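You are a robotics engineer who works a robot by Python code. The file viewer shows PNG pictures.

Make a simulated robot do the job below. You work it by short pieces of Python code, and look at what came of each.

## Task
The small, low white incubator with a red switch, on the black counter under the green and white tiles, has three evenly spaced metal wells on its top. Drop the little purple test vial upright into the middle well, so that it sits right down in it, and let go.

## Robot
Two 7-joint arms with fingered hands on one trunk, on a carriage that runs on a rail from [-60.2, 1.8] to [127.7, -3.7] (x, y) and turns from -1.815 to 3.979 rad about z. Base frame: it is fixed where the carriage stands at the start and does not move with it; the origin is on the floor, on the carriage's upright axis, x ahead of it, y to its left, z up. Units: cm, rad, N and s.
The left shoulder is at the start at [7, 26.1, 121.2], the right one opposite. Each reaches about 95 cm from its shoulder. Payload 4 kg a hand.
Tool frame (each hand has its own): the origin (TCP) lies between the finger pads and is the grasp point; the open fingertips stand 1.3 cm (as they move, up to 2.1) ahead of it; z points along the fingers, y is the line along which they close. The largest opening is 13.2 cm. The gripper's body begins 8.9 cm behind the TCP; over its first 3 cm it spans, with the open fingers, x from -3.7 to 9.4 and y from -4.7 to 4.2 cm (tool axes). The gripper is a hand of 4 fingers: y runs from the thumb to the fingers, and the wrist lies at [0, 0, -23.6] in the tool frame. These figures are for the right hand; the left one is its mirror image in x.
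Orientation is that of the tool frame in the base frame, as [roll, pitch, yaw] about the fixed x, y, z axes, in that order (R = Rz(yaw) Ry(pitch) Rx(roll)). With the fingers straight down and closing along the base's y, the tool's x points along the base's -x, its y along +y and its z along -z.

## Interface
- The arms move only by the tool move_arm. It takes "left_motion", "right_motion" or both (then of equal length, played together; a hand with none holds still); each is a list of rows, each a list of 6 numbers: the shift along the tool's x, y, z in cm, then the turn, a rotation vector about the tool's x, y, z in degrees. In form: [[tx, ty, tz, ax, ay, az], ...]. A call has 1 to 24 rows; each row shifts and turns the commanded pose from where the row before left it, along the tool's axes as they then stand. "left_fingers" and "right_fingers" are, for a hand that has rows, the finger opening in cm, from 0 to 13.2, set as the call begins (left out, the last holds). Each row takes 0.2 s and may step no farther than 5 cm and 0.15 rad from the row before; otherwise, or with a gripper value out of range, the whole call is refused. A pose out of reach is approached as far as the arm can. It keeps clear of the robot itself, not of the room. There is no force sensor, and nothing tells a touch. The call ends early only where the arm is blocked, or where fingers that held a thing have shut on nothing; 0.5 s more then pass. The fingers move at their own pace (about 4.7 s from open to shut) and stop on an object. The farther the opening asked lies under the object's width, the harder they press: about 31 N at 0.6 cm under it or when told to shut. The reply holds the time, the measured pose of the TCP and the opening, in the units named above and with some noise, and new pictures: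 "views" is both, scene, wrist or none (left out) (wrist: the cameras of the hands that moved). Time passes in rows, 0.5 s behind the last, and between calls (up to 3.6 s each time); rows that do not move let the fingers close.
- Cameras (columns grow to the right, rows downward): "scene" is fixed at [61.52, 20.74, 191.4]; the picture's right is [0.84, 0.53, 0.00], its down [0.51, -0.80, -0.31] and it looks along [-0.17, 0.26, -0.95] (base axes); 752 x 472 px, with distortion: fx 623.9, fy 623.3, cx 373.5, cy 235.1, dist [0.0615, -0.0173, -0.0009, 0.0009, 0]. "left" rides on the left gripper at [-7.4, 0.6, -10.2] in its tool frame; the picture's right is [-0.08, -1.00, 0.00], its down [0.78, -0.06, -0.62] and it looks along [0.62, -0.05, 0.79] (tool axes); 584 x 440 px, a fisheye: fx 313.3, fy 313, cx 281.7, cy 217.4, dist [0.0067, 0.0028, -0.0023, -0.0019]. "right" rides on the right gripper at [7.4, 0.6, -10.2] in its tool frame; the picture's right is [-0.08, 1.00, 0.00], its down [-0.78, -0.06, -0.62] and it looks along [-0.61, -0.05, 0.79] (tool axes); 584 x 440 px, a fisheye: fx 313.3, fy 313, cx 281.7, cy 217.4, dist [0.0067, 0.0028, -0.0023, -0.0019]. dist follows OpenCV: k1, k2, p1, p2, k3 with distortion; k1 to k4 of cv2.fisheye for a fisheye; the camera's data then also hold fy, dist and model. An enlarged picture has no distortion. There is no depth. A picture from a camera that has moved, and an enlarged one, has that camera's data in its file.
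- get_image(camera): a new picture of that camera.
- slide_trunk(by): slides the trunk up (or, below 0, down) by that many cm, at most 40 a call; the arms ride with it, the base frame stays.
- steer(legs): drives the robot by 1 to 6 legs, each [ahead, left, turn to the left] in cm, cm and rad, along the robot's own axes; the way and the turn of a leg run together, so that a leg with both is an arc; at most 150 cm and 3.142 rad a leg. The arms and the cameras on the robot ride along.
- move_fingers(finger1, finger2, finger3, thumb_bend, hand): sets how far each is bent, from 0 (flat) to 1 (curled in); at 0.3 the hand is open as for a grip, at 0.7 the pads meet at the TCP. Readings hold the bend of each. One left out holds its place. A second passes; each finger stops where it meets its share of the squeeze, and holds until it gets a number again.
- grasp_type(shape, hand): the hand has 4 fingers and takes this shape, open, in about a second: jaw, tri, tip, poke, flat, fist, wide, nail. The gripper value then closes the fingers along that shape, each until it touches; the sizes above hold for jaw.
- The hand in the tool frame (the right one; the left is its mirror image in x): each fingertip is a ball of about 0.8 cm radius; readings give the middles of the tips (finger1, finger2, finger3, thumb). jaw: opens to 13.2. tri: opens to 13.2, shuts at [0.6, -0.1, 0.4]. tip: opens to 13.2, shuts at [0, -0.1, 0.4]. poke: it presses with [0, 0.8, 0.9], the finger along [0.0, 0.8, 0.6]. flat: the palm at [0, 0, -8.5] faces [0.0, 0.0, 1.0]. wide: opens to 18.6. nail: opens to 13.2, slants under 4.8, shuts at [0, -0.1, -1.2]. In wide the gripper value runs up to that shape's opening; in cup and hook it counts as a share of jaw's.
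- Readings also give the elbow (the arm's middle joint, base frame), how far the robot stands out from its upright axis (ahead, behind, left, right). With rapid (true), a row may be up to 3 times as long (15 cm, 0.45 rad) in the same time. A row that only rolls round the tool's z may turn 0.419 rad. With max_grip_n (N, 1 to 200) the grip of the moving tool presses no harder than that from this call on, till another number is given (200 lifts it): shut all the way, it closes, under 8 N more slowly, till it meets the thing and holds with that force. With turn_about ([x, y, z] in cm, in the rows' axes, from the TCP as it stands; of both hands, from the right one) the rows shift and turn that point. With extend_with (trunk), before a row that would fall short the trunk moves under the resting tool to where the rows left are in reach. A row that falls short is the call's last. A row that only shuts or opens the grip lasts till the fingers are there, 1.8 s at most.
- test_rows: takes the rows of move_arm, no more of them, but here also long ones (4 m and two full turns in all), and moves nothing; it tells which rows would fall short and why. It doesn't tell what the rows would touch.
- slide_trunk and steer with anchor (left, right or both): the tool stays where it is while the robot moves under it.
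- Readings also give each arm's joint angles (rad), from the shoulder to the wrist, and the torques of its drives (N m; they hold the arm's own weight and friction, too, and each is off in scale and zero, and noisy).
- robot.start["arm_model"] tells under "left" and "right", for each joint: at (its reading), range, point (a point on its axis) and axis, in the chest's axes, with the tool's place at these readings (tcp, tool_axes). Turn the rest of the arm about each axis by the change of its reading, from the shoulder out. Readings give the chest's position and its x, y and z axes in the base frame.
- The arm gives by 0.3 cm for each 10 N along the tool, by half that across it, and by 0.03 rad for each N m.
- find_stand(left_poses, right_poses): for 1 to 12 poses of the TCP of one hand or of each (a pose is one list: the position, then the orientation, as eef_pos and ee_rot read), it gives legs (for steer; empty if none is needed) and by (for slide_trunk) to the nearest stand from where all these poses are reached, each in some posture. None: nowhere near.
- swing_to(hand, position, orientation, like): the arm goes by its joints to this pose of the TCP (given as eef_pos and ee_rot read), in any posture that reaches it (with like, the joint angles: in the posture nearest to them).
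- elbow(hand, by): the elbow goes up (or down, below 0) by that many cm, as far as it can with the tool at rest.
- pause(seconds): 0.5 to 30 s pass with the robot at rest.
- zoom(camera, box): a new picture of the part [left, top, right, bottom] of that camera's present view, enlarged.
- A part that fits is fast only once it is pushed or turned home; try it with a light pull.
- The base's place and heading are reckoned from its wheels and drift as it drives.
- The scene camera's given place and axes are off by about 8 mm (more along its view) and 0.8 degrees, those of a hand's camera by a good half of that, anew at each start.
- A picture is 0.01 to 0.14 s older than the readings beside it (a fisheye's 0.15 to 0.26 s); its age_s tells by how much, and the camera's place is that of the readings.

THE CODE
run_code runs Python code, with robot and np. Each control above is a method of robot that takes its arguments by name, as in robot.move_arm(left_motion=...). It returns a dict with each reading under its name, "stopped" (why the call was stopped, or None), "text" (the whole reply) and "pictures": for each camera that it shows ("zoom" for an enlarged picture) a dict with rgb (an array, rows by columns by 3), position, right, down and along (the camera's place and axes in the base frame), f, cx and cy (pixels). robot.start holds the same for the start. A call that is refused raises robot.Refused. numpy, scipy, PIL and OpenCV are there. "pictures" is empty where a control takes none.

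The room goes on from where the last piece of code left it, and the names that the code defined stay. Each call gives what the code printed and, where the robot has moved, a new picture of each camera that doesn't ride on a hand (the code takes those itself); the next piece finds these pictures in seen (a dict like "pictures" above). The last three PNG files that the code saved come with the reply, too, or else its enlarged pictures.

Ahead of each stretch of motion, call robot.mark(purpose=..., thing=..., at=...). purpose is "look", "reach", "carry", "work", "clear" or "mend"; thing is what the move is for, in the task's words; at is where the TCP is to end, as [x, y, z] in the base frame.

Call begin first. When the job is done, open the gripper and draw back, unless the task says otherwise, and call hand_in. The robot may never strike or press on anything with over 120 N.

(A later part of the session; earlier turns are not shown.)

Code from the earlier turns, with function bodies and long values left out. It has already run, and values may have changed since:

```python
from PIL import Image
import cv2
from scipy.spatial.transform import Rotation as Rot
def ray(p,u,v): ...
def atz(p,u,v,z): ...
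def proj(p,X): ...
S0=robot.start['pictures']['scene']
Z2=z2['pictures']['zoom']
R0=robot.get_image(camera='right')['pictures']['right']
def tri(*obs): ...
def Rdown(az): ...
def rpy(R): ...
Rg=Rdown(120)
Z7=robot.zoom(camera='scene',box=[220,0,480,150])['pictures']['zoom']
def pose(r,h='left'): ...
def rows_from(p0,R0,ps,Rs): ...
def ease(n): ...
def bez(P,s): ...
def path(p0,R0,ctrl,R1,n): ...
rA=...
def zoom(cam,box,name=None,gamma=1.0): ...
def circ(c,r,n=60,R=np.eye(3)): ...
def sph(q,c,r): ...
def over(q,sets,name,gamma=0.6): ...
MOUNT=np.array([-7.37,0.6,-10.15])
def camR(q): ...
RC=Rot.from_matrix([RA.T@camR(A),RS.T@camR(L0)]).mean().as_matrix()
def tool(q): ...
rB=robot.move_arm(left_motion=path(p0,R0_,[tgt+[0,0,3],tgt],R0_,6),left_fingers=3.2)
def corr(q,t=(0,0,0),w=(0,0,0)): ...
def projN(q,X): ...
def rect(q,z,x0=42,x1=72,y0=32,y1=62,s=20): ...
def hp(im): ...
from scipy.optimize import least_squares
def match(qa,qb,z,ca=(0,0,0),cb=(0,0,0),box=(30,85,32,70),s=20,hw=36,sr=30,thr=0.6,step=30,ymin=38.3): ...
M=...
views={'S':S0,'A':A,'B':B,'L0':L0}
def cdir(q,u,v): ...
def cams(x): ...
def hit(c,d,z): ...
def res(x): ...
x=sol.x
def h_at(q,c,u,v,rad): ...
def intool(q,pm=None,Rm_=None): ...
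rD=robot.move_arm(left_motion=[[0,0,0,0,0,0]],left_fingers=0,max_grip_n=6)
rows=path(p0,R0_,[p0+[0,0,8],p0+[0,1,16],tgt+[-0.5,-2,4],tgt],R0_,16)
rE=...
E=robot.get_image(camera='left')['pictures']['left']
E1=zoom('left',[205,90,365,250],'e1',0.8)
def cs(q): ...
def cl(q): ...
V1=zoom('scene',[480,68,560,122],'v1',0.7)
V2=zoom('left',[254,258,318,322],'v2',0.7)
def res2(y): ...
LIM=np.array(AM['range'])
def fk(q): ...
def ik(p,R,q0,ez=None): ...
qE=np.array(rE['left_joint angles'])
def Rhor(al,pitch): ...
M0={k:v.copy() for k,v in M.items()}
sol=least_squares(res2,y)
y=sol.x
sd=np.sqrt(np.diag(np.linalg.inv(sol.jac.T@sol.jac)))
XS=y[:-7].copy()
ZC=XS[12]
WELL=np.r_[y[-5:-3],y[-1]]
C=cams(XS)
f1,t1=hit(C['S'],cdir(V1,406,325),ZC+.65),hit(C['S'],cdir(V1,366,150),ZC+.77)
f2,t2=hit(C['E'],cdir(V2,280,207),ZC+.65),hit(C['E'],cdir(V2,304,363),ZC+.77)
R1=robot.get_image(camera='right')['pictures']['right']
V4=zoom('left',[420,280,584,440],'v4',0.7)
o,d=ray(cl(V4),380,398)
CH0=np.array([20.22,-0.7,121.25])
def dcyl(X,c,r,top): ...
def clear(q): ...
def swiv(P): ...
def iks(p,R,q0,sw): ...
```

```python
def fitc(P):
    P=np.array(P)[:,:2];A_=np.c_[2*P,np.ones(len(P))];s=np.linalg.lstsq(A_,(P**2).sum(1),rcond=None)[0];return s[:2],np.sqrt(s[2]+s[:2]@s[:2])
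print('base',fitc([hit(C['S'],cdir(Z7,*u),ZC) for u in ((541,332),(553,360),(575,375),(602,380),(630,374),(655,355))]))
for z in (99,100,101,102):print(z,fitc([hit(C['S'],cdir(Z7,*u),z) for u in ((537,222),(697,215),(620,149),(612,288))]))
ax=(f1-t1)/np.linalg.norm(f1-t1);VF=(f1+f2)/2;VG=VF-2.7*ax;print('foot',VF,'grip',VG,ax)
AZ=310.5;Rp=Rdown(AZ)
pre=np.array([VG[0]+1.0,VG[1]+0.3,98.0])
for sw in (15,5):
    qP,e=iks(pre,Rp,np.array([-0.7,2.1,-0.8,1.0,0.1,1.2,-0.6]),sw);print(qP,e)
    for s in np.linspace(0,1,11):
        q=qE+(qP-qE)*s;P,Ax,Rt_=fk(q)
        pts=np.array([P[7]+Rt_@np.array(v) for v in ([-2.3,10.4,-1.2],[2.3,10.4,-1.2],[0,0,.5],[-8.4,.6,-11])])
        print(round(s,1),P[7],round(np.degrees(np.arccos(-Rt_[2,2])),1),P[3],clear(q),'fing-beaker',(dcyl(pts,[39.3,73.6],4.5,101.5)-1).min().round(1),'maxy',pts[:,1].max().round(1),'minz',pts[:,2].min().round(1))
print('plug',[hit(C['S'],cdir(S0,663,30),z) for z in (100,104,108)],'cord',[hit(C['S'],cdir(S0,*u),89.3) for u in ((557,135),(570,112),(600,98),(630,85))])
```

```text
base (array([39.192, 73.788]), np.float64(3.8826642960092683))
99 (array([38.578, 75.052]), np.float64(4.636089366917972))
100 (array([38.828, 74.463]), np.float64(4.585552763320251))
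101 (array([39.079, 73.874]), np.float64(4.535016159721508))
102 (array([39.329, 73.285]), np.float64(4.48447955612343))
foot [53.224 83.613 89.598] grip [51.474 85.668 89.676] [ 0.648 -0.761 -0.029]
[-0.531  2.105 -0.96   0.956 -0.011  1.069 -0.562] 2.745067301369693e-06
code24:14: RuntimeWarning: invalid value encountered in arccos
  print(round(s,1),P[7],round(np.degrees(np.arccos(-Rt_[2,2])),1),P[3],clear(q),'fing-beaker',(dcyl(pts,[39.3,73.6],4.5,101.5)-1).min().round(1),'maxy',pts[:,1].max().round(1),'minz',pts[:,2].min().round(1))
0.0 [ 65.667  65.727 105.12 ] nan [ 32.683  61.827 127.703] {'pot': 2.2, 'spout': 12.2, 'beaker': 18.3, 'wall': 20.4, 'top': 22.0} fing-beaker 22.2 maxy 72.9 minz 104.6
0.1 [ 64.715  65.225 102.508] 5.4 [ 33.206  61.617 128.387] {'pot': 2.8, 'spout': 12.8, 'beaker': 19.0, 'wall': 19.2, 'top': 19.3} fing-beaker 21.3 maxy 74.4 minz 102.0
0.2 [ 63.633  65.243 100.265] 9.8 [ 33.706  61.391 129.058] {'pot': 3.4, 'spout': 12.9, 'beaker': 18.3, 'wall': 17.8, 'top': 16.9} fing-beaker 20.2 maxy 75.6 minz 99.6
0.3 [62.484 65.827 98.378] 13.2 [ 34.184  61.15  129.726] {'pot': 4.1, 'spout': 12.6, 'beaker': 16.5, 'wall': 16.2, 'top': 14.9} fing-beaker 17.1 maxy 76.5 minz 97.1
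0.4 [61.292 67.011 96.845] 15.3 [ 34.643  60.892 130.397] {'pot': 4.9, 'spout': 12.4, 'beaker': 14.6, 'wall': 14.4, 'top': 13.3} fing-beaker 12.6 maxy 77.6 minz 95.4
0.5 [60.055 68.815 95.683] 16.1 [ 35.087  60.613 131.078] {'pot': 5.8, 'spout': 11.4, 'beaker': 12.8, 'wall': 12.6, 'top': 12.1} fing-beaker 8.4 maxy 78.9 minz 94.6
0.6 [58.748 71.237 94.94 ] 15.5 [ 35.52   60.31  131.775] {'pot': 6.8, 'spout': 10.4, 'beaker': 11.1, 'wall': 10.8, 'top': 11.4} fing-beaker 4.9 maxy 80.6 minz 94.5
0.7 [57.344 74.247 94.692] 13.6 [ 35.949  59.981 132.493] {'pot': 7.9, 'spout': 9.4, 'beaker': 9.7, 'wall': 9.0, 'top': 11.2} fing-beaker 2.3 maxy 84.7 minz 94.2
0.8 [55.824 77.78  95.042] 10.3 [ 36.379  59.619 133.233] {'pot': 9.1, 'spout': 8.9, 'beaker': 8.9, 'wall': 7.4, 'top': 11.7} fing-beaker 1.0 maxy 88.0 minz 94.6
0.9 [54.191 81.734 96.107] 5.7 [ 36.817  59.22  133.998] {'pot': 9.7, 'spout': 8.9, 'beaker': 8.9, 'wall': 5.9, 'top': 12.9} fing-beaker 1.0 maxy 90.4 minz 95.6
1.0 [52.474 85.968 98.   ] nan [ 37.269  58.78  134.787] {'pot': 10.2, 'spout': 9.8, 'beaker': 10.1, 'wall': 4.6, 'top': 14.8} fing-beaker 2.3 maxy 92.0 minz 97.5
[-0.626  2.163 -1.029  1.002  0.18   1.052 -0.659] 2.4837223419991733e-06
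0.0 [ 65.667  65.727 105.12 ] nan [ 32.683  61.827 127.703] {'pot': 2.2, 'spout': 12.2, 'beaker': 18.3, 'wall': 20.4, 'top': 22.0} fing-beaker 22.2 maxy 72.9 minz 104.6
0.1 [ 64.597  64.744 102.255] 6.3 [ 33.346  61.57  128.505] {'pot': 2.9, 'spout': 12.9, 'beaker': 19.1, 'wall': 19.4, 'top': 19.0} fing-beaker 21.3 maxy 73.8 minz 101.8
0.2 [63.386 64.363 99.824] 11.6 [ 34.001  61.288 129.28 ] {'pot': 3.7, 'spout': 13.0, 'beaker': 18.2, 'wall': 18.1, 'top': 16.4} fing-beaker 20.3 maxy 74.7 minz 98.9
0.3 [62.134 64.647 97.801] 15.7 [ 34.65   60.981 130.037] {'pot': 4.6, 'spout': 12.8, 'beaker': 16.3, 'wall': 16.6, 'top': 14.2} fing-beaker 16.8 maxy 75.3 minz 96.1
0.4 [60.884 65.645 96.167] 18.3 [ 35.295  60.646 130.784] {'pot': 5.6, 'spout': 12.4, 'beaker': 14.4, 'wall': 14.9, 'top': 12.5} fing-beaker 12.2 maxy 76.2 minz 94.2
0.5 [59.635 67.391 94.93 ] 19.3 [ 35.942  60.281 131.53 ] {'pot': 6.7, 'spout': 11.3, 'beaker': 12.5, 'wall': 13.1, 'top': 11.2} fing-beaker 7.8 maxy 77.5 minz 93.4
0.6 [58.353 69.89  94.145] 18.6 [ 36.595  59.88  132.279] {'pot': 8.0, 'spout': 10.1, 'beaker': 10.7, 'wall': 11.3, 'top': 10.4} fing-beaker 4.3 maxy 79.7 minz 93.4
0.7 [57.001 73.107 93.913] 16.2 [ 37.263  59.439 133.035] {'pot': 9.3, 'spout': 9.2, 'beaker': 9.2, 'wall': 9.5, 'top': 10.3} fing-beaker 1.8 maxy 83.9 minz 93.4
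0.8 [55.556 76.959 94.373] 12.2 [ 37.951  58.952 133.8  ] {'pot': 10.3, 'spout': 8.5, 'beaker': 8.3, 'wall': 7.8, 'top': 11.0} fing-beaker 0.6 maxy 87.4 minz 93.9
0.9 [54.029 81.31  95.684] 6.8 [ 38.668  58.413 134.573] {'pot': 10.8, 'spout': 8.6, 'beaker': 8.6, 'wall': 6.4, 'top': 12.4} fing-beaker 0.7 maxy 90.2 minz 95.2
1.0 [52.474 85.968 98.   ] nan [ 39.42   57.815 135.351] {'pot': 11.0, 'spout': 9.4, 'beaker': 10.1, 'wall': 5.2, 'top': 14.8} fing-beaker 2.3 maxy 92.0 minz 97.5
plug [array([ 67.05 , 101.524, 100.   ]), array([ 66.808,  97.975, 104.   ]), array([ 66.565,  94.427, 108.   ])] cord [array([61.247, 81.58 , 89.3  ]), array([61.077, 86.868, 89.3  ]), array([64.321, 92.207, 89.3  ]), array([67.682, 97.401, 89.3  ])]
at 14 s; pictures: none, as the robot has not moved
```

```python
def sim(q,rows,sub=3):
    q=np.array(q,float);P,Ax,R=fk(q);p=P[7].copy();U,_,Vt=np.linalg.svd(R);R=U@Vt;out=[]
    for row in rows:
        dp=R@np.array(row[:3])/sub
        for k in range(sub):
            p=p+dp;R=R@Rot.from_rotvec(np.radians(row[3:])/sub).as_matrix()
            for it in range(3):
                P,Ax,Rt_=fk(q);J=np.vstack([np.cross(Ax,P[7]-P[:7]).T/100,Ax.T])
                q=q+np.linalg.pinv(J)@np.r_[(p-P[7])/100,Rot.from_matrix(R@Rt_.T).as_rotvec()]
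        out.append(q.copy())
    return np.array(out)
print(sim(rD['left_joint angles'],rows)[-1],qE)
print(sim(robot.start['left_joint angles'],path(np.array([40.67,25.88,118.15]),Rdown(180),[[56,37,113],[58.2,38.4,100.5]],Rg,14))[-1],rA['left_joint angles'])
pE,RE=tool(E)
def pathaz(p0,R0,az0,ctrl,az1,n):
    ss=ease(n);return rows_from(p0,R0,[bez([p0]+list(ctrl),s) for s in ss],[Rdown(az0+(az1-az0)*s) for s in ss])
for mid in ([66,72,107],[67,74,107],[64,74,109]):
    rw=pathaz(pE,RE,120,[mid],AZ,14);Q=sim(qE,rw);print(mid,np.abs(rw).max(0))
    for q in Q[[4,8,13]]:print('  ',q,fk(q)[0][3],round(swiv(fk(q)[0])),clear(q))
    for sw in (60,40,20,10):
        q,e=iks(np.array(mid,float),Rp,q,sw);print('    ',sw,q,fk(q)[0][3],clear(q)['pot'])
    Q=sim(q,path(np.array(mid,float),Rp,[[56,85,107],pre],Rp,10)+[[0,0,2.1,0,0,0]]*4)
    for q in Q[[3,6,9,13]]:print('  ',q,fk(q)[0][3],round(swiv(fk(q)[0])),clear(q))
```

```text
[-0.356  1.749  0.343  1.294 -1.408  1.595 -2.83 ] [-0.342  1.759  0.311  1.288 -1.389  1.585 -2.84 ]
[-0.433  1.845  0.37   2.137 -1.401  1.372 -1.959] [-0.426, 1.861, 0.358, 2.14, -1.391, 1.361, -1.955]
[66, 72, 107] [ 0.567  0.637  0.217  0.115  0.137 20.272]
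   [-0.347  1.791  0.278  1.219 -1.351  1.573 -1.933] [ 33.105  61.579 128.659] 81 {'pot': 3.0, 'spout': 13.0, 'beaker': 19.2, 'wall': 18.7, 'top': 22.5}
   [-0.365  1.842  0.222  1.115 -1.276  1.548 -0.643] [ 33.882  61.114 130.112] 77 {'pot': 4.5, 'spout': 14.2, 'beaker': 20.6, 'wall': 16.3, 'top': 23.4}
   [-0.391  1.885  0.175  1.037 -1.204  1.527  0.253] [ 34.659  60.672 131.198] 74 {'pot': 5.8, 'spout': 15.3, 'beaker': 21.7, 'wall': 14.7, 'top': 24.0}
     60 [-0.35   2.017 -0.118  1.059 -0.953  1.384  0.189] [ 35.545  59.175 134.975] 9.6
     40 [-0.393  2.209 -0.432  1.115 -0.58   1.214  0.043] [ 37.951  56.104 139.703] 16.0
     20 [-0.492  2.391 -0.681  1.193 -0.192  1.098 -0.161] [ 41.597  52.266 142.929] 22.3
     10 [-0.553  2.475 -0.789  1.236  0.003  1.067 -0.279] [ 43.772  50.189 143.832] 25.1
   [-0.511  2.322 -0.897  1.082 -0.017  1.126 -0.417] [ 40.493  54.316 140.9  ] 13 {'pot': 19.1, 'spout': 16.5, 'beaker': 17.2, 'wall': 10.0, 'top': 22.7}
   [-0.512  2.163 -0.955  0.959 -0.02   1.121 -0.527] [ 37.951  57.742 136.653] 15 {'pot': 12.9, 'spout': 11.8, 'beaker': 12.6, 'wall': 5.4, 'top': 18.3}
   [-0.524  2.1   -0.955  0.953 -0.026  1.071 -0.555] [ 37.115  58.849 134.729] 16 {'pot': 10.1, 'spout': 9.8, 'beaker': 10.1, 'wall': 4.6, 'top': 14.8}
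   [-0.728  1.988 -0.776  0.916 -0.026  0.963 -0.556] [ 37.607  60.355 129.536] 17 {'pot': 6.3, 'spout': 4.0, 'beaker': 8.6, 'wall': 4.6, 'top': 6.4}
[67, 74, 107] [ 0.772  0.848  0.217  0.115  0.137 20.272]
   [-0.376  1.807  0.282  1.189 -1.329  1.56  -1.956] [ 33.531  61.427 129.035] 80 {'pot': 3.5, 'spout': 13.3, 'beaker': 19.5, 'wall': 18.2, 'top': 22.5}
   [-0.446  1.881  0.23   1.035 -1.212  1.521 -0.704] [ 35.171  60.667 130.814] 74 {'pot': 5.8, 'spout': 14.9, 'beaker': 21.3, 'wall': 15.1, 'top': 23.4}
   [-0.516  1.937  0.188  0.914 -1.103  1.499  0.162] [ 36.756  59.981 131.817] 69 {'pot': 7.5, 'spout': 16.1, 'beaker': 22.4, 'wall': 13.0, 'top': 24.0}
     60 [-0.48   2.016 -0.022  0.931 -0.927  1.413  0.12 ] [ 37.378  59.069 133.964] 9.7
     40 [-0.488  2.191 -0.381  0.991 -0.544  1.26  -0.012] [ 39.509  56.391 138.19 ] 15.3
     20 [-0.565  2.359 -0.655  1.07  -0.16   1.156 -0.194] [ 42.761  53.017 141.104] 21.1
     10 [-0.619  2.438 -0.771  1.112  0.029  1.129 -0.297] [ 44.711  51.183 141.931] 23.9
   [-0.546  2.303 -0.882  1.022 -0.003  1.156 -0.424] [ 40.916  54.74  139.958] 13 {'pot': 19.0, 'spout': 17.0, 'beaker': 17.7, 'wall': 9.2, 'top': 22.7}
   [-0.517  2.161 -0.952  0.951 -0.018  1.124 -0.527] [ 37.999  57.783 136.534] 15 {'pot': 12.9, 'spout': 11.9, 'beaker': 12.6, 'wall': 5.3, 'top': 18.3}
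   [-0.525  2.101 -0.955  0.953 -0.026  1.071 -0.555] [ 37.119  58.847 134.73 ] 16 {'pot': 10.1, 'spout': 9.8, 'beaker': 10.1, 'wall': 4.6, 'top': 14.8}
   [-0.728  1.988 -0.776  0.916 -0.025  0.963 -0.556] [ 37.611  60.354 129.537] 17 {'pot': 6.3, 'spout': 4.0, 'beaker': 8.6, 'wall': 4.6, 'top': 6.4}
[64, 74, 109] [ 0.699  0.897  0.43   0.115  0.137 20.272]
   [-0.31   1.774  0.276  1.212 -1.376  1.604 -1.946] [ 32.643  61.722 128.303] 83 {'pot': 2.6, 'spout': 12.7, 'beaker': 18.9, 'wall': 18.2, 'top': 23.1}
   [-0.29   1.811  0.223  1.09  -1.333  1.614 -0.677] [ 32.881  61.426 129.527] 82 {'pot': 3.6, 'spout': 13.7, 'beaker': 20.1, 'wall': 15.0, 'top': 24.8}
   [-0.303  1.849  0.185  0.993 -1.28   1.612  0.202] [ 33.38   61.074 130.622] 79 {'pot': 4.7, 'spout': 14.7, 'beaker': 21.2, 'wall': 12.9, 'top': 26.0}
     60 [-0.264  2.026 -0.206  1.023 -0.934  1.421  0.124] [ 34.314  59.147 135.714] 9.8
     40 [-0.332  2.211 -0.502  1.08  -0.562  1.258 -0.019] [ 36.682  56.176 140.269] 16.0
     20 [-0.444  2.384 -0.743  1.157 -0.183  1.148 -0.215] [ 40.316  52.551 143.381] 22.1
     10 [-0.511  2.463 -0.849  1.199  0.006  1.118 -0.326] [ 42.497  50.617 144.253] 24.3
   [-0.5    2.317 -0.926  1.058 -0.005  1.152 -0.441] [ 40.126  54.454 140.94 ] 12 {'pot': 18.9, 'spout': 16.0, 'beaker': 17.4, 'wall': 9.3, 'top': 23.6}
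   [-0.516  2.166 -0.963  0.958 -0.007  1.122 -0.535] [ 38.033  57.697 136.69 ] 14 {'pot': 12.9, 'spout': 11.7, 'beaker': 12.6, 'wall': 5.3, 'top': 18.4}
   [-0.531  2.104 -0.959  0.956 -0.013  1.069 -0.561] [ 37.249  58.789 134.779] 15 {'pot': 10.2, 'spout': 9.8, 'beaker': 10.1, 'wall': 4.6, 'top': 14.8}
   [-0.733  1.992 -0.781  0.919 -0.013  0.961 -0.562] [ 37.733  60.306 129.587] 16 {'pot': 6.5, 'spout': 4.0, 'beaker': 8.6, 'wall': 4.6, 'top': 6.4}
at 14 s; pictures: none, as the robot has not moved
```

```python
robot.mark(purpose='mend',thing='fallen purple test vial',at=[float(VG[0]),float(VG[1]),89.5])
r=robot.grasp_type(shape='nail',hand='left');print(r['left_fingertips'],r['left_opening'],r['stopped'])
mid=np.array([66,72,107.])
rw=pathaz(pE,Rdown(120),120,[mid],AZ,16)
for w in rw:w[3]=w[4]=0.0
try: rF=robot.move_arm(left_motion=rw,left_fingers=2.6)
except robot.Refused as e:
    print('refused',e)
    ss=np.cumsum(np.r_[.6,np.ones(22),.6]);ss/=ss[-1]
    rw=rows_from(pE,Rdown(120),[pE+(mid-pE)*s for s in ss],[Rdown(120+(AZ-120)*s) for s in ss])
    rF=robot.move_arm(left_motion=rw,left_fingers=2.6)
def show(r):
    for k in ('time_s','left_eef_pos','left_ee_rot','left_opening','left_bend','left_fingertips','left_joint angles','left_joint torques','left_elbow','chest position','stopped'):print(k,r.get(k))
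show(rF)
if not rF['stopped']:
    rF=robot.elbow(hand='left',by=13);show(rF)
F0=robot.get_image(camera='left')['pictures']['left']
F1=zoom('left',[195,140,375,320],'f1',0.5)
F2=zoom('scene',[540,115,630,172],'f2',0.5)
```

```text
[[-2.26, 10.19, -1.17], [0.04, 7.04, 0.69], [2.36, 9.78, -0.72], [0.02, -6.93, 0.62]] 13.19 None
refused row 3 steps farther than a row can; nothing moved
time_s 20.3
left_eef_pos [66.05, 72.05, 107.22]
left_ee_rot [3.137, -0.005, -0.867]
left_opening 2.59
left_bend [0.0, 0.68, 0.01, 0.51]
left_fingertips [[-2.29, 10.25, -1.09], [-0.02, 2.16, -1.04], [2.28, 10.38, -1.34], [-0.06, -2.33, -1.23]]
left_joint angles [-0.389, 1.894, 0.157, 1.03, -1.183, 1.52, 0.243]
left_joint torques [10.48, 19.81, 8.62, -2.85, 0.84, -0.09, -0.03]
left_elbow [34.79, 60.61, 131.42]
chest position [20.29, -0.71, 121.24]
stopped None
time_s 22.1
left_eef_pos [66.02, 72.1, 107.25]
left_ee_rot [3.137, -0.005, -0.867]
left_opening 2.59
left_bend [0.0, 0.68, 0.01, 0.51]
left_fingertips [[-2.29, 10.25, -1.09], [-0.02, 2.16, -1.04], [2.28, 10.38, -1.34], [-0.06, -2.33, -1.23]]
left_joint angles [-0.538, 2.456, -0.771, 1.22, -0.035, 1.082, -0.26]
left_joint torques [12.76, 15.53, 2.09, -7.02, 0.69, -0.11, 0.02]
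left_elbow [43.3, 50.37, 143.74]
chest position [20.28, -0.71, 121.28]
stopped None
at 22 s; pictures: scene, f1.png, f2.png
```

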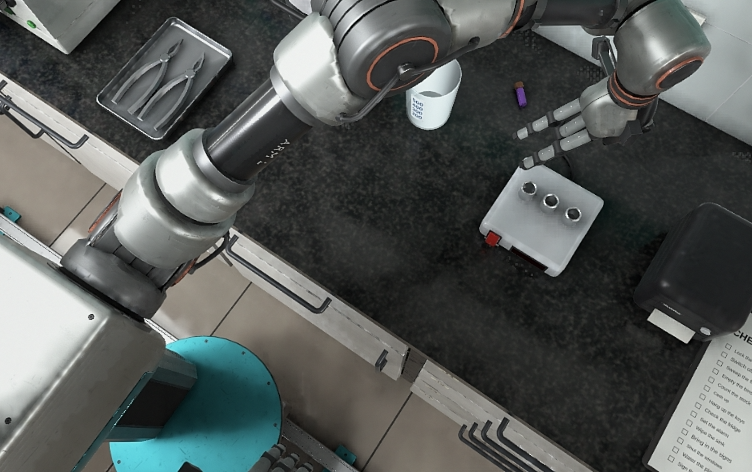

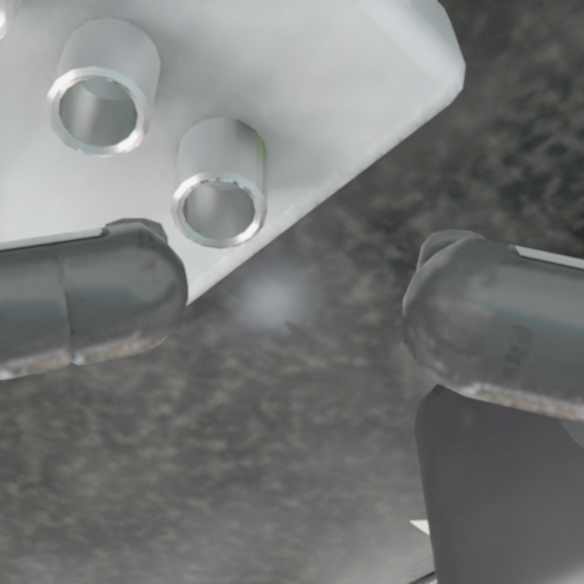

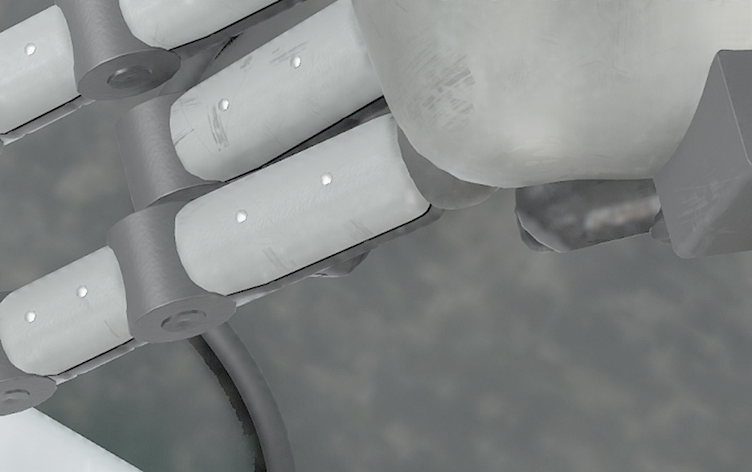

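```python
pF,RF=tool(F0);pF=(pF+np.array(rF['left_eef_pos']))/2;RF=Rot.from_matrix([RF,pose(rF)[1]]).mean().as_matrix()
pre=np.array([VG[0]+0.2,VG[1]+0.1,93.0])
rw=path(pF,RF,[[58,84,106],pre+[1.5,1,6],pre],Rp,12);print(np.linalg.norm(np.array(rw)[:,:3],axis=1))
Q=sim(rF['left_joint angles'],rw);worst=9
for q in Q:
    P,Ax,Rt_=fk(q);pts=np.array([P[7]+Rt_@np.array(v) for v in ([-2.3,10.4,-1.2],[2.3,10.4,-1.2],[-2.3,8,-5],[2.3,8,-5])])
    cb=(dcyl(pts,[39.15,73.8],4.55,101.2)-1).min();worst=min(worst,cb,min(clear(q).values()));print(P[7],round(cb,1),clear(q))
t=robot.test_rows(left_motion=rw);print(t['text'])
if worst>1.2 and 'every row is in reach' in t['text']:
    rG=robot.move_arm(left_motion=rw);show(rG)
```

```text
[0.837 2.211 3.073 3.448 3.452 3.233 2.906 2.528 2.103 1.612 1.04  0.371]
[ 65.418  72.81  107.133] 14.1 {'pot': 24.2, 'spout': 22.7, 'beaker': 21.7, 'wall': 16.0, 'top': 24.0}
[ 64.158  74.606 106.86 ] 12.5 {'pot': 22.9, 'spout': 21.1, 'beaker': 20.6, 'wall': 14.4, 'top': 23.7}
[ 62.362  77.029 106.271] 10.3 {'pot': 21.1, 'spout': 19.1, 'beaker': 19.0, 'wall': 12.2, 'top': 23.1}
[ 60.296  79.598 105.261] 7.9 {'pot': 18.9, 'spout': 16.9, 'beaker': 17.2, 'wall': 9.9, 'top': 22.1}
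[ 58.2    81.92  103.802] 5.8 {'pot': 16.6, 'spout': 14.9, 'beaker': 15.4, 'wall': 7.9, 'top': 20.6}
[ 56.27   83.75  101.964] 4.0 {'pot': 14.3, 'spout': 13.3, 'beaker': 13.6, 'wall': 6.3, 'top': 18.8}
[54.64  84.989 99.902] 3.1 {'pot': 12.2, 'spout': 12.1, 'beaker': 11.9, 'wall': 5.3, 'top': 16.7}
[53.378 85.671 97.821] 2.8 {'pot': 10.4, 'spout': 10.0, 'beaker': 10.5, 'wall': 4.7, 'top': 14.7}
[52.491 85.921 95.931] 2.3 {'pot': 9.0, 'spout': 8.2, 'beaker': 9.3, 'wall': 4.5, 'top': 12.8}
[51.934 85.909 94.418] 1.8 {'pot': 8.1, 'spout': 6.9, 'beaker': 8.5, 'wall': 4.6, 'top': 11.3}
[51.64  85.808 93.426] 1.5 {'pot': 7.5, 'spout': 6.0, 'beaker': 8.0, 'wall': 4.7, 'top': 10.3}
[51.548 85.754 93.07 ] 1.4 {'pot': 7.3, 'spout': 5.7, 'beaker': 7.9, 'wall': 4.8, 'top': 9.9}
every row is in reach
left fingertips at the last pose, as now bent (base frame): [[42.3, 80.7, 94.2], [50.0, 84.3, 94.1], [45.3, 77.2, 94.2], [53.4, 87.2, 94.3]]
time_s 24.7
left_eef_pos [51.54, 85.69, 92.93]
left_ee_rot [-3.138, -0.001, -0.86]
left_opening 2.59
left_bend [0.0, 0.68, 0.01, 0.51]
left_fingertips [[-2.29, 10.25, -1.09], [-0.02, 2.16, -1.04], [2.28, 10.38, -1.34], [-0.06, -2.33, -1.23]]
left_joint angles [-0.503, 2.007, -0.888, 0.967, -0.15, 0.988, -0.504]
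left_joint torques [7.33, 21.88, 2.22, -7.09, 0.7, -0.11, 0.03]
left_elbow [35.75, 60.29, 132.02]
chest position [20.3, -0.71, 121.25]
stopped None
at 25 s; pictures: scene
```

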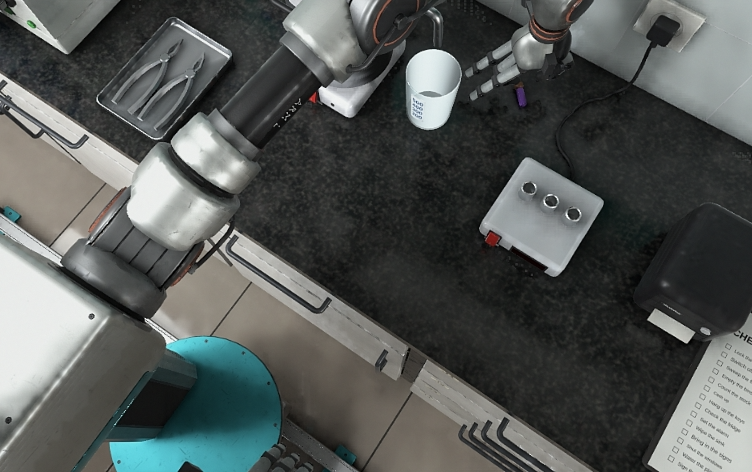

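```python
G=robot.get_image(camera='left')['pictures']['left'];print(tool(G))
Image.fromarray(G['rgb']).resize((1168,880),Image.LANCZOS).save('g.png')
G1=zoom('left',[200,90,370,260],'g1',0.6)
SG=zoom('scene',[390,0,630,150],'sg',0.7)
```

```text
(array([51.677, 85.59 , 93.07 ]), array([[ 0.653, -0.758,  0.002],
       [-0.758, -0.653,  0.   ],
       [ 0.001, -0.002, -1.   ]]))
at 25 s; pictures: g.png, g1.png, sg.png
```

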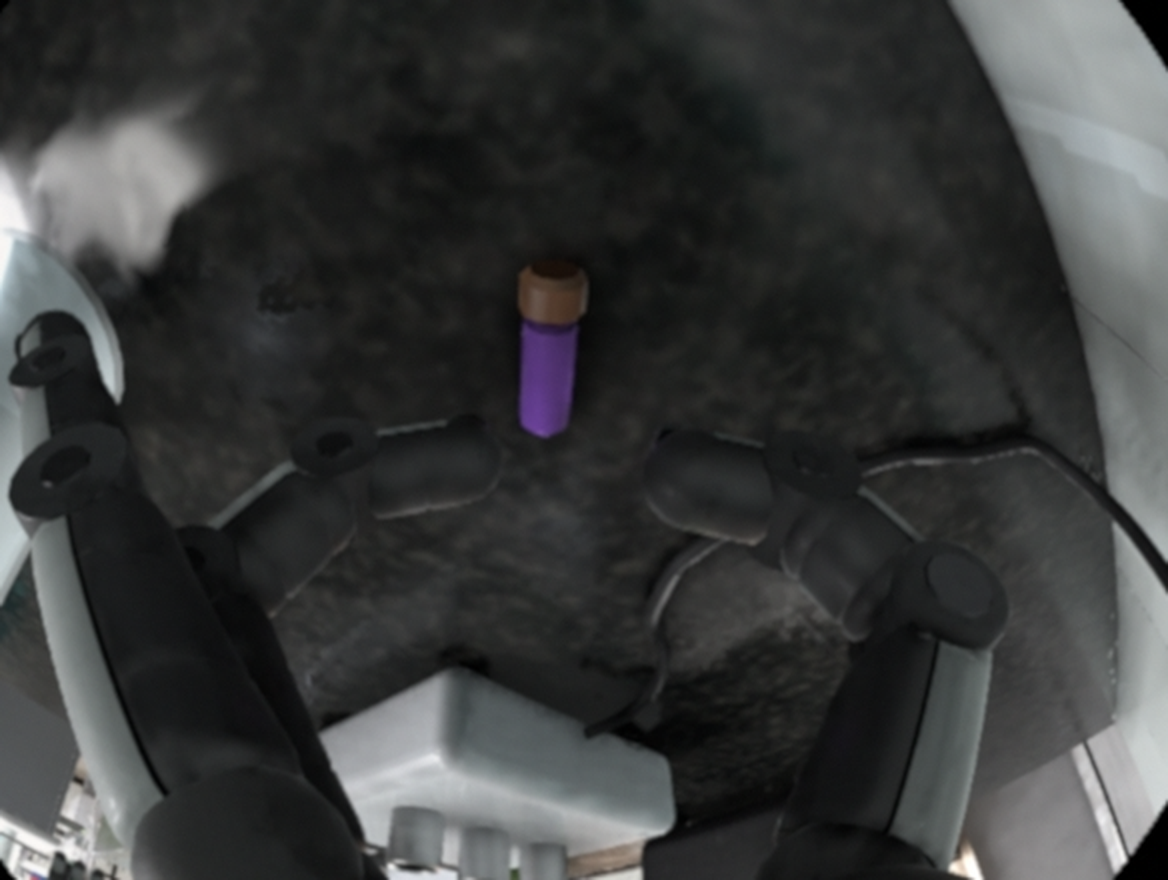

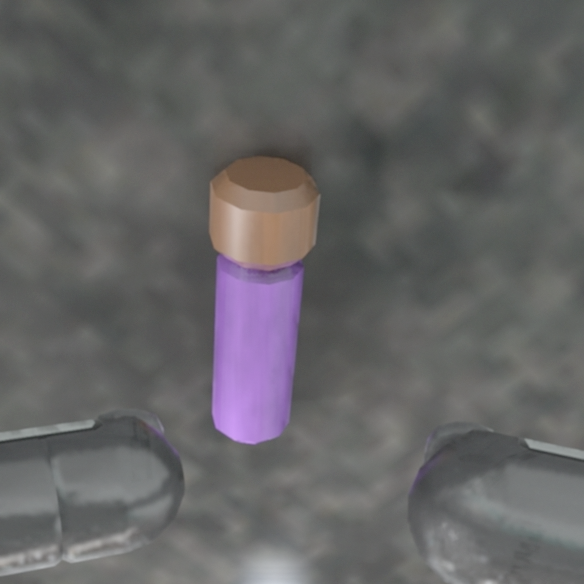

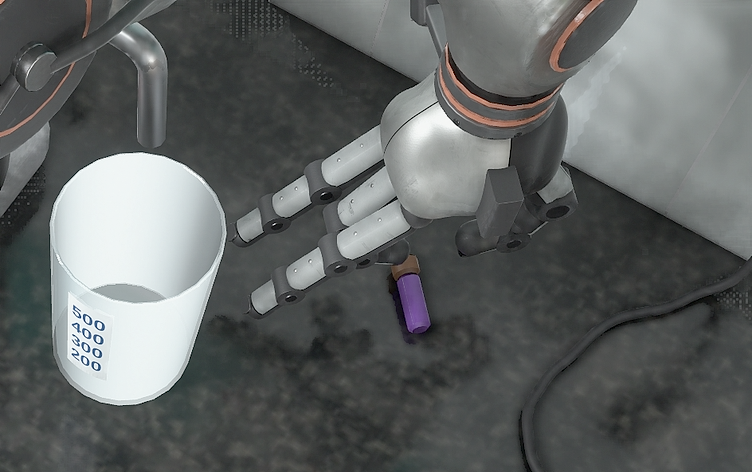

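```python
CAP=[(0,.58),(.24,.775),(1.03,.775),(1.27,.58)];BODY=[(1.2,.43),(1.42,.645),(4.52,.645),(4.75,.43)]
def vial_pts(top,a,prof,n=36,k=0.98):
    a=a/np.linalg.norm(a);u=np.cross(a,[0,1,0]);u/=np.linalg.norm(u);R=np.c_[u,np.cross(a,u),a]
    return np.vstack([circ(top+s*a,r*k,n,R) for s,r in prof])
def hull_sd(uv,P):
    from scipy.spatial import ConvexHull
    eq=ConvexHull(uv).equations;return (P@eq[:,:2].T+eq[:,2]).max(1)
def vial_edge(q):
    im=cv2.GaussianBlur(q['rgb'],(0,0),0.8).astype(float);r,g,b=im[...,0],im[...,1],im[...,2]
    pm_=(b-g);bm=(r-b)
    pur=pm_>0.4*np.percentile(pm_[pm_>25],50);br=(bm>0.4*np.percentile(bm[bm>18],50))&(r>g*1.15)
    m=cv2.morphologyEx((pur|br).astype('uint8'),cv2.MORPH_CLOSE,np.ones((7,7),'uint8'))
    cs_,_=cv2.findContours(m,cv2.RETR_EXTERNAL,cv2.CHAIN_APPROX_NONE);return max(cs_,key=cv2.contourArea)[:,0].astype(float)
def fit_vial(q,top,a,P,prior=None):
    a=np.array(a,float);u=np.cross(a,[0,1,0]);u/=np.linalg.norm(u);w=np.cross(a,u)
    def un(v):b=a+v[3]*u+v[4]*w;return v[:3],b/np.linalg.norm(b)
    def f(v):
        t,b=un(v);r=np.minimum(hull_sd(projN(q,vial_pts(t,b,CAP)),P),hull_sd(projN(q,vial_pts(t,b,BODY)),P))+0.5
        return r if prior is None else np.r_[r,prior(t,b)]
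    s=least_squares(f,np.r_[top,0,0],loss='soft_l1');return (*un(s.x),np.median(np.abs(s.fun)))
def draw_vial(q,top,a,name,extra=[]):
    over(q,[vial_pts(top,a,CAP),vial_pts(top,a,BODY)]+extra,name)
g=intool(G1);Pg=vial_edge(G1)
top,a,e=fit_vial(g,np.array([-2,0.3,3.3]),[1,0,0],Pg);print(top,a,e);draw_vial(g,top,a,'g1')
# counter plane in the tool frame from texture
views['G']=G;names=['A','B','L0','E','G'];XS0=XS.copy();XS=np.r_[XS0,np.zeros(6)];C=cams(XS)
for key,qa,ca in ((('S','G'),S0,XS[0:3]),(('E','G'),E,XS[6:9])):
    m=match(qa,G,ZC,ca,XS[6:9],box=(35,75,68,99),sr=40,thr=0.55,step=20)
    Pa,Pb=hit(C[key[0]],m[:,:3],ZC)[:,:2],hit(C['G'],m[:,3:],ZC)[:,:2];H,ok=cv2.findHomography(Pa,Pb,cv2.RANSAC,0.12);M[key]=m[ok.ravel()>0];print(key,len(m),len(M[key]))
y=np.r_[XS,y[-7:]];sol=least_squares(res2,y);y=sol.x;print(y[:18],y[18:-7].reshape(-1,6),y[-7:],np.sqrt(np.mean(sol.fun**2)),sep='\n')
XS=y[:-7].copy();RM=RC@Rot.from_rotvec(XS[9:12]).as_matrix();PM=MOUNT+RC@XS[6:9];ZC=XS[12];WELL=np.r_[y[-5:-3],y[-1]];WELLS=[np.r_[y[-7+2*k:-5+2*k],y[-1]] for k in range(3)];C=cams(XS)
Rt=C['G'][1]@RM.T;pt=C['G'][0]-Rt@PM;print('tool',pt,'over counter',pt[2]-ZC,Rt)
g=intool(G1);top,a,e=fit_vial(g,top,a,Pg);print(top,a,e)
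for s_,(u,v) in (('top',(265,174)),('foot',(251,416))):print(s_,atz(g,u,v,pt[2]-ZC-(.77 if s_=='top' else .64)))
print('ball tips',atz(g,184,485,-1.05),atz(g,409,510,-1.2))
```

```text
[-2.041  0.474  3.004] [ 0.994 -0.012  0.112] 0.6596365671162232
('S', 'G') 223 192
('E', 'G') 150 103
[ 0.33   0.083  0.89  -0.006 -0.007 -0.002 -0.293 -0.336  0.131 -0.003  0.013  0.008 88.956 57.977 37.771 93.736  0.076 -0.009]
[[-0.002  0.097 -0.071  0.001  0.007 -0.004]
 [-0.01  -0.092  0.077 -0.002 -0.001  0.004]
 [ 0.006 -0.086  0.102  0.002 -0.001  0.001]
 [ 0.108 -0.018 -0.005 -0.002 -0.002 -0.001]
 [ 0.09   0.089 -0.116  0.001 -0.001  0.001]]
[61.795 66.075 65.752 65.98  69.721 65.861 97.321]
0.4124299544333474
tool [51.725 85.652 93.21 ] over counter 4.254011138345433 [[ 0.652 -0.759  0.001]
 [-0.759 -0.652  0.001]
 [ 0.    -0.002 -1.   ]]
[-2.041  0.442  3.004] [ 0.994 -0.014  0.113] 0.6543253186408151
top [-1.86   0.427  3.484]
foot [2.503 0.356 3.614]
ball tips [ 0.079  1.264 -1.05 ] [ 0.167 -1.389 -1.2  ]
at 25 s; pictures: g1.png
```

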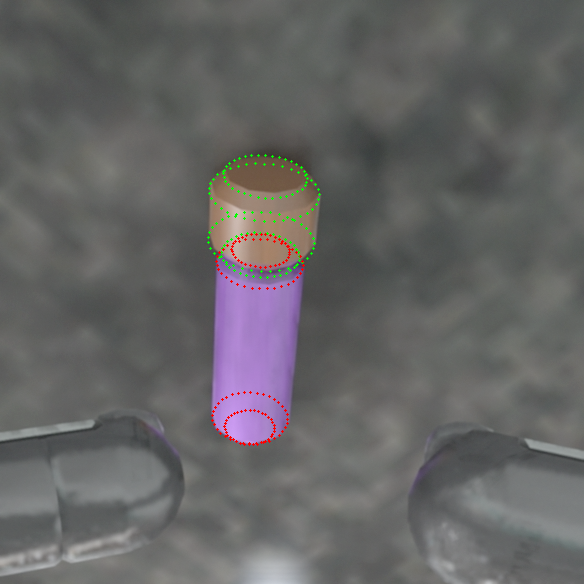

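```python
I3=np.eye(3)
rw=path(np.zeros(3),I3,[[-0.05,0.46,2.0],[-0.05,0.46,3.2],[-0.05,0.46,4.25]],Rot.from_rotvec([0,0,-0.012]).as_matrix(),6)
rH=robot.move_arm(left_motion=rw);show(rH)
Hq=robot.get_image(camera='left')['pictures']['left'];print(tool(Hq))
H1=zoom('left',[195,140,375,320],'h1',0.5)
SH=zoom('scene',[475,62,575,125],'sh',0.5)
```

```text
time_s 26.2
left_eef_pos [51.3, 85.55, 88.71]
left_ee_rot [-3.139, -0.004, -0.852]
left_opening 2.59
left_bend [0.0, 0.68, 0.01, 0.51]
left_fingertips [[-2.29, 10.25, -1.09], [-0.02, 2.16, -1.04], [2.28, 10.38, -1.34], [-0.06, -2.33, -1.23]]
left_joint angles [-0.597, 1.941, -0.794, 0.948, -0.171, 0.934, -0.489]
left_joint torques [7.29, 20.83, 2.37, -6.41, 0.71, -0.1, -0.04]
left_elbow [35.45, 61.14, 129.3]
chest position [20.29, -0.72, 121.26]
stopped None
(array([51.301, 85.401, 88.747]), array([[ 0.659, -0.752,  0.001],
       [-0.752, -0.659, -0.002],
       [ 0.002,  0.   , -1.   ]]))
at 26 s; pictures: scene, h1.png, sh.png
```

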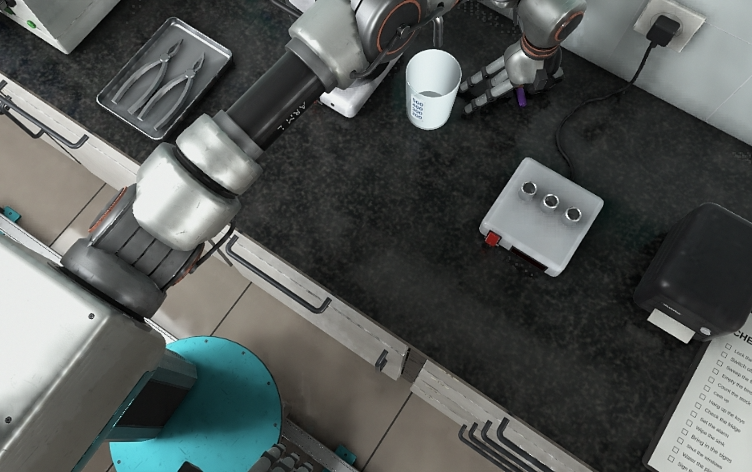

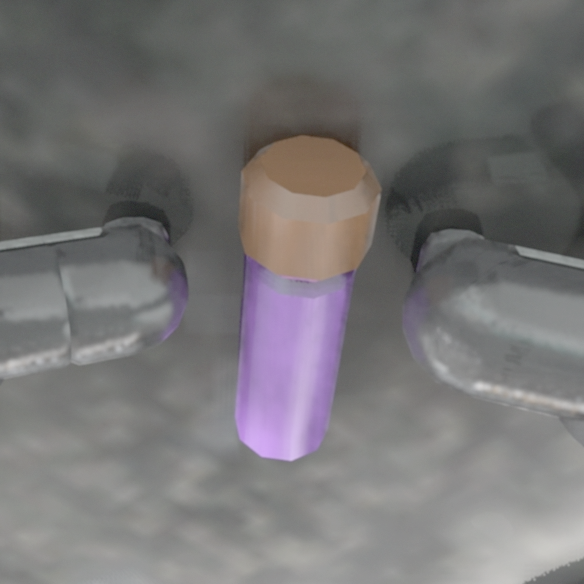

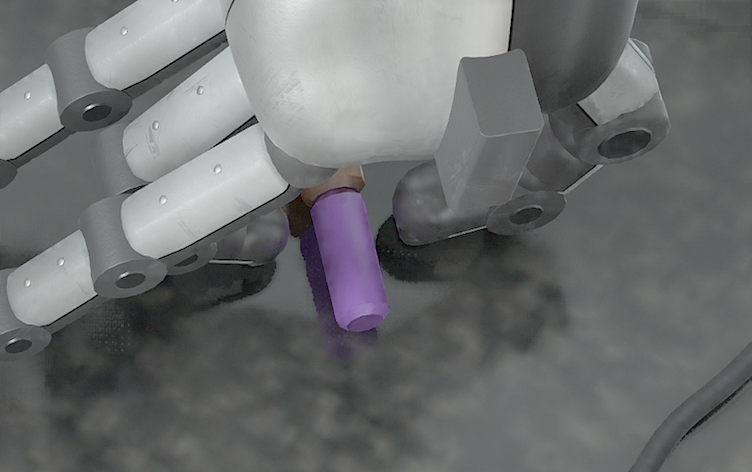

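```python
rI=robot.move_arm(left_motion=[[0,0,0.18,0,0,0],[0,0,0,0,0,0],[0,0,0,0,0,0],[0,0,0,0,0,0]],left_fingers=0,max_grip_n=5);show(rI)
I1=zoom('left',[195,140,375,320],'i1',0.5)
SI=zoom('scene',[475,62,575,125],'si',0.5)
```

```text
time_s 27.5
left_eef_pos [51.24, 85.37, 88.7]
left_ee_rot [-3.139, -0.004, -0.852]
left_opening 0.98
left_bend [0.02, 0.73, 0.03, 0.55]
left_fingertips [[-2.35, 10.12, -1.15], [-0.02, 1.07, -1.12], [2.26, 10.07, -1.04], [0.06, -1.64, -1.32]]
left_joint angles [-0.597, 1.941, -0.794, 0.949, -0.171, 0.934, -0.489]
left_joint torques [6.22, 19.43, 2.9, -6.94, 0.73, -0.18, -0.02]
left_elbow [35.45, 61.14, 129.3]
chest position [20.28, -0.73, 121.25]
stopped None
at 27 s; pictures: scene, i1.png, si.png
```

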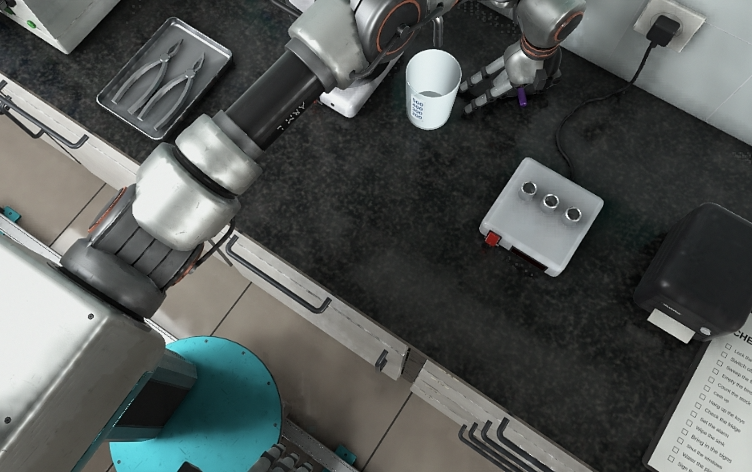

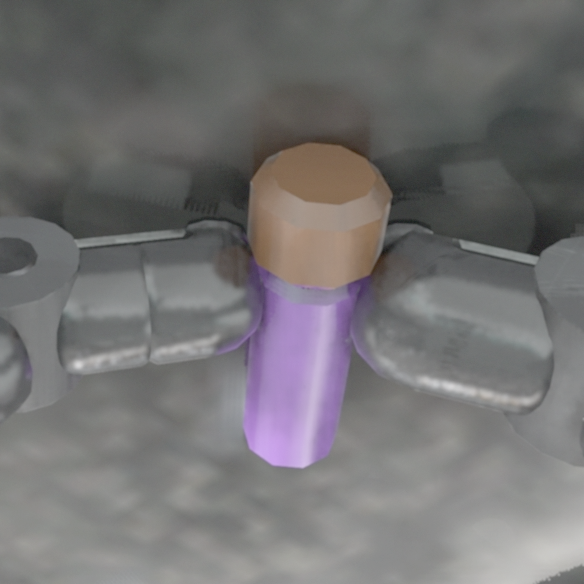

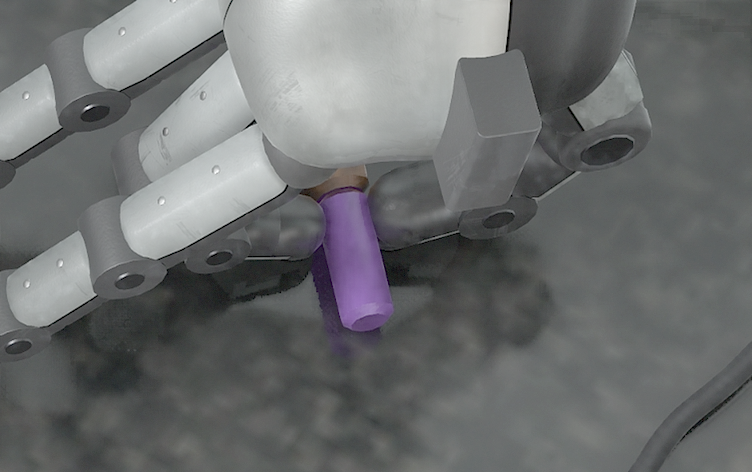

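```python
robot.mark(purpose='carry',thing='purple test vial to the middle well',at=[float(WELL[0]),float(WELL[1]),102.0])
rJ=robot.move_arm(left_motion=[[0,0,-0.8,0,0,0]]*3);show(rJ)
J1=zoom('left',[195,140,375,320],'j1',0.5)
SJ=zoom('scene',[475,56,575,119],'sj',0.5)
for n,q in (('H',H1),('I',I1),('J',J1)):
    P_=vial_edge(q);print(n,fit_vial(intool(q),np.array([-1.9,-0.1,-1.0]),[1,0,0],P_),P_[:,1].min(),P_[:,1].max())
```

```text
time_s 28.6
left_eef_pos [51.27, 85.35, 91.01]
left_ee_rot [-3.139, -0.002, -0.852]
left_opening 0.84
left_bend [0.2, 0.73, 0.14, 0.56]
left_fingertips [[-2.28, 8.38, 0.1], [-0.02, 1.07, -1.12], [2.33, 8.86, -0.13], [0.06, -1.64, -1.32]]
left_joint angles [-0.518, 1.977, -0.864, 0.976, -0.171, 0.953, -0.487]
left_joint torques [6.27, 20.45, 2.61, -7.22, 0.76, -0.02, -0.02]
left_elbow [35.49, 60.51, 130.86]
chest position [20.29, -0.71, 121.25]
stopped None
H (array([-1.907, -0.051, -1.16 ]), array([ 0.998, -0.003,  0.064]), np.float64(0.6374026300627662)) 135.0 460.0
I (array([-1.862, -0.167, -1.216]), array([ 0.998, -0.003,  0.057]), np.float64(1.188954008206906)) 142.0 468.0
J (array([-1.834, -0.196, -1.248]), array([ 0.998, -0.   ,  0.056]), np.float64(1.2343304792635266)) 146.0 471.0
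at 29 s; pictures: scene, j1.png, sj.png
```

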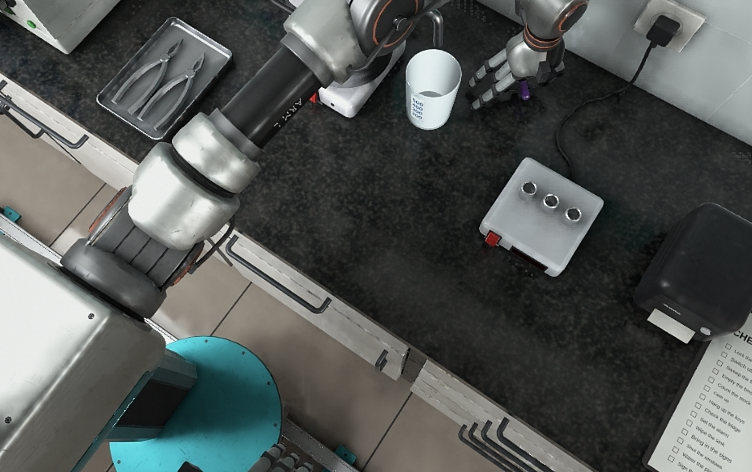

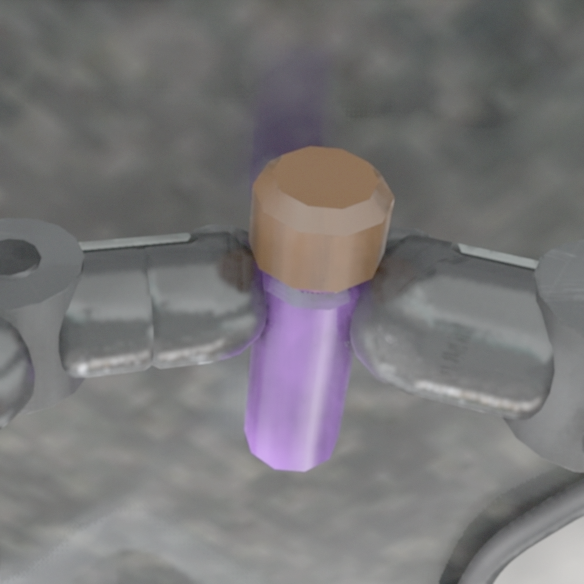

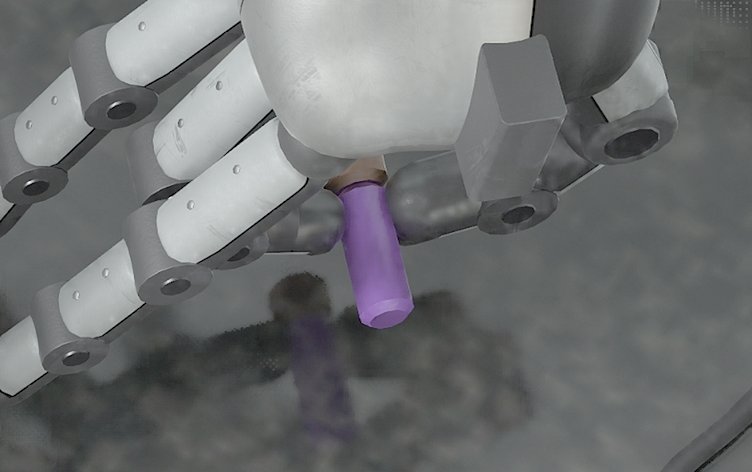

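```python
rK=robot.pause(seconds=2.0);show(rK)
K1=zoom('left',[195,140,375,320],'k1',0.5)
SK=zoom('scene',[475,56,575,119],'sk',0.5)
P_=vial_edge(K1);print(fit_vial(intool(K1),np.array([-1.9,-0.1,-1.0]),[1,0,0],P_),P_[:,1].min(),P_[:,1].max())
```

```text
time_s 30.6
left_eef_pos [51.28, 85.35, 90.99]
left_ee_rot [-3.139, -0.004, -0.852]
left_opening 0.84
left_bend [0.23, 0.73, 0.14, 0.56]
left_fingertips [[-2.28, 8.25, 0.18], [-0.02, 1.07, -1.12], [2.3, 8.89, -0.22], [0.06, -1.64, -1.32]]
left_joint angles [-0.52, 1.977, -0.862, 0.976, -0.171, 0.953, -0.487]
left_joint torques [6.84, 21.05, 2.96, -7.28, 0.75, -0.07, -0.04]
left_elbow [35.49, 60.51, 130.86]
chest position [20.29, -0.71, 121.26]
stopped None
(array([-1.841, -0.193, -1.261]), array([ 0.998, -0.001,  0.057]), np.float64(1.1919097973619728)) 146.0 471.0
at 31 s; pictures: scene, k1.png, sk.png
```

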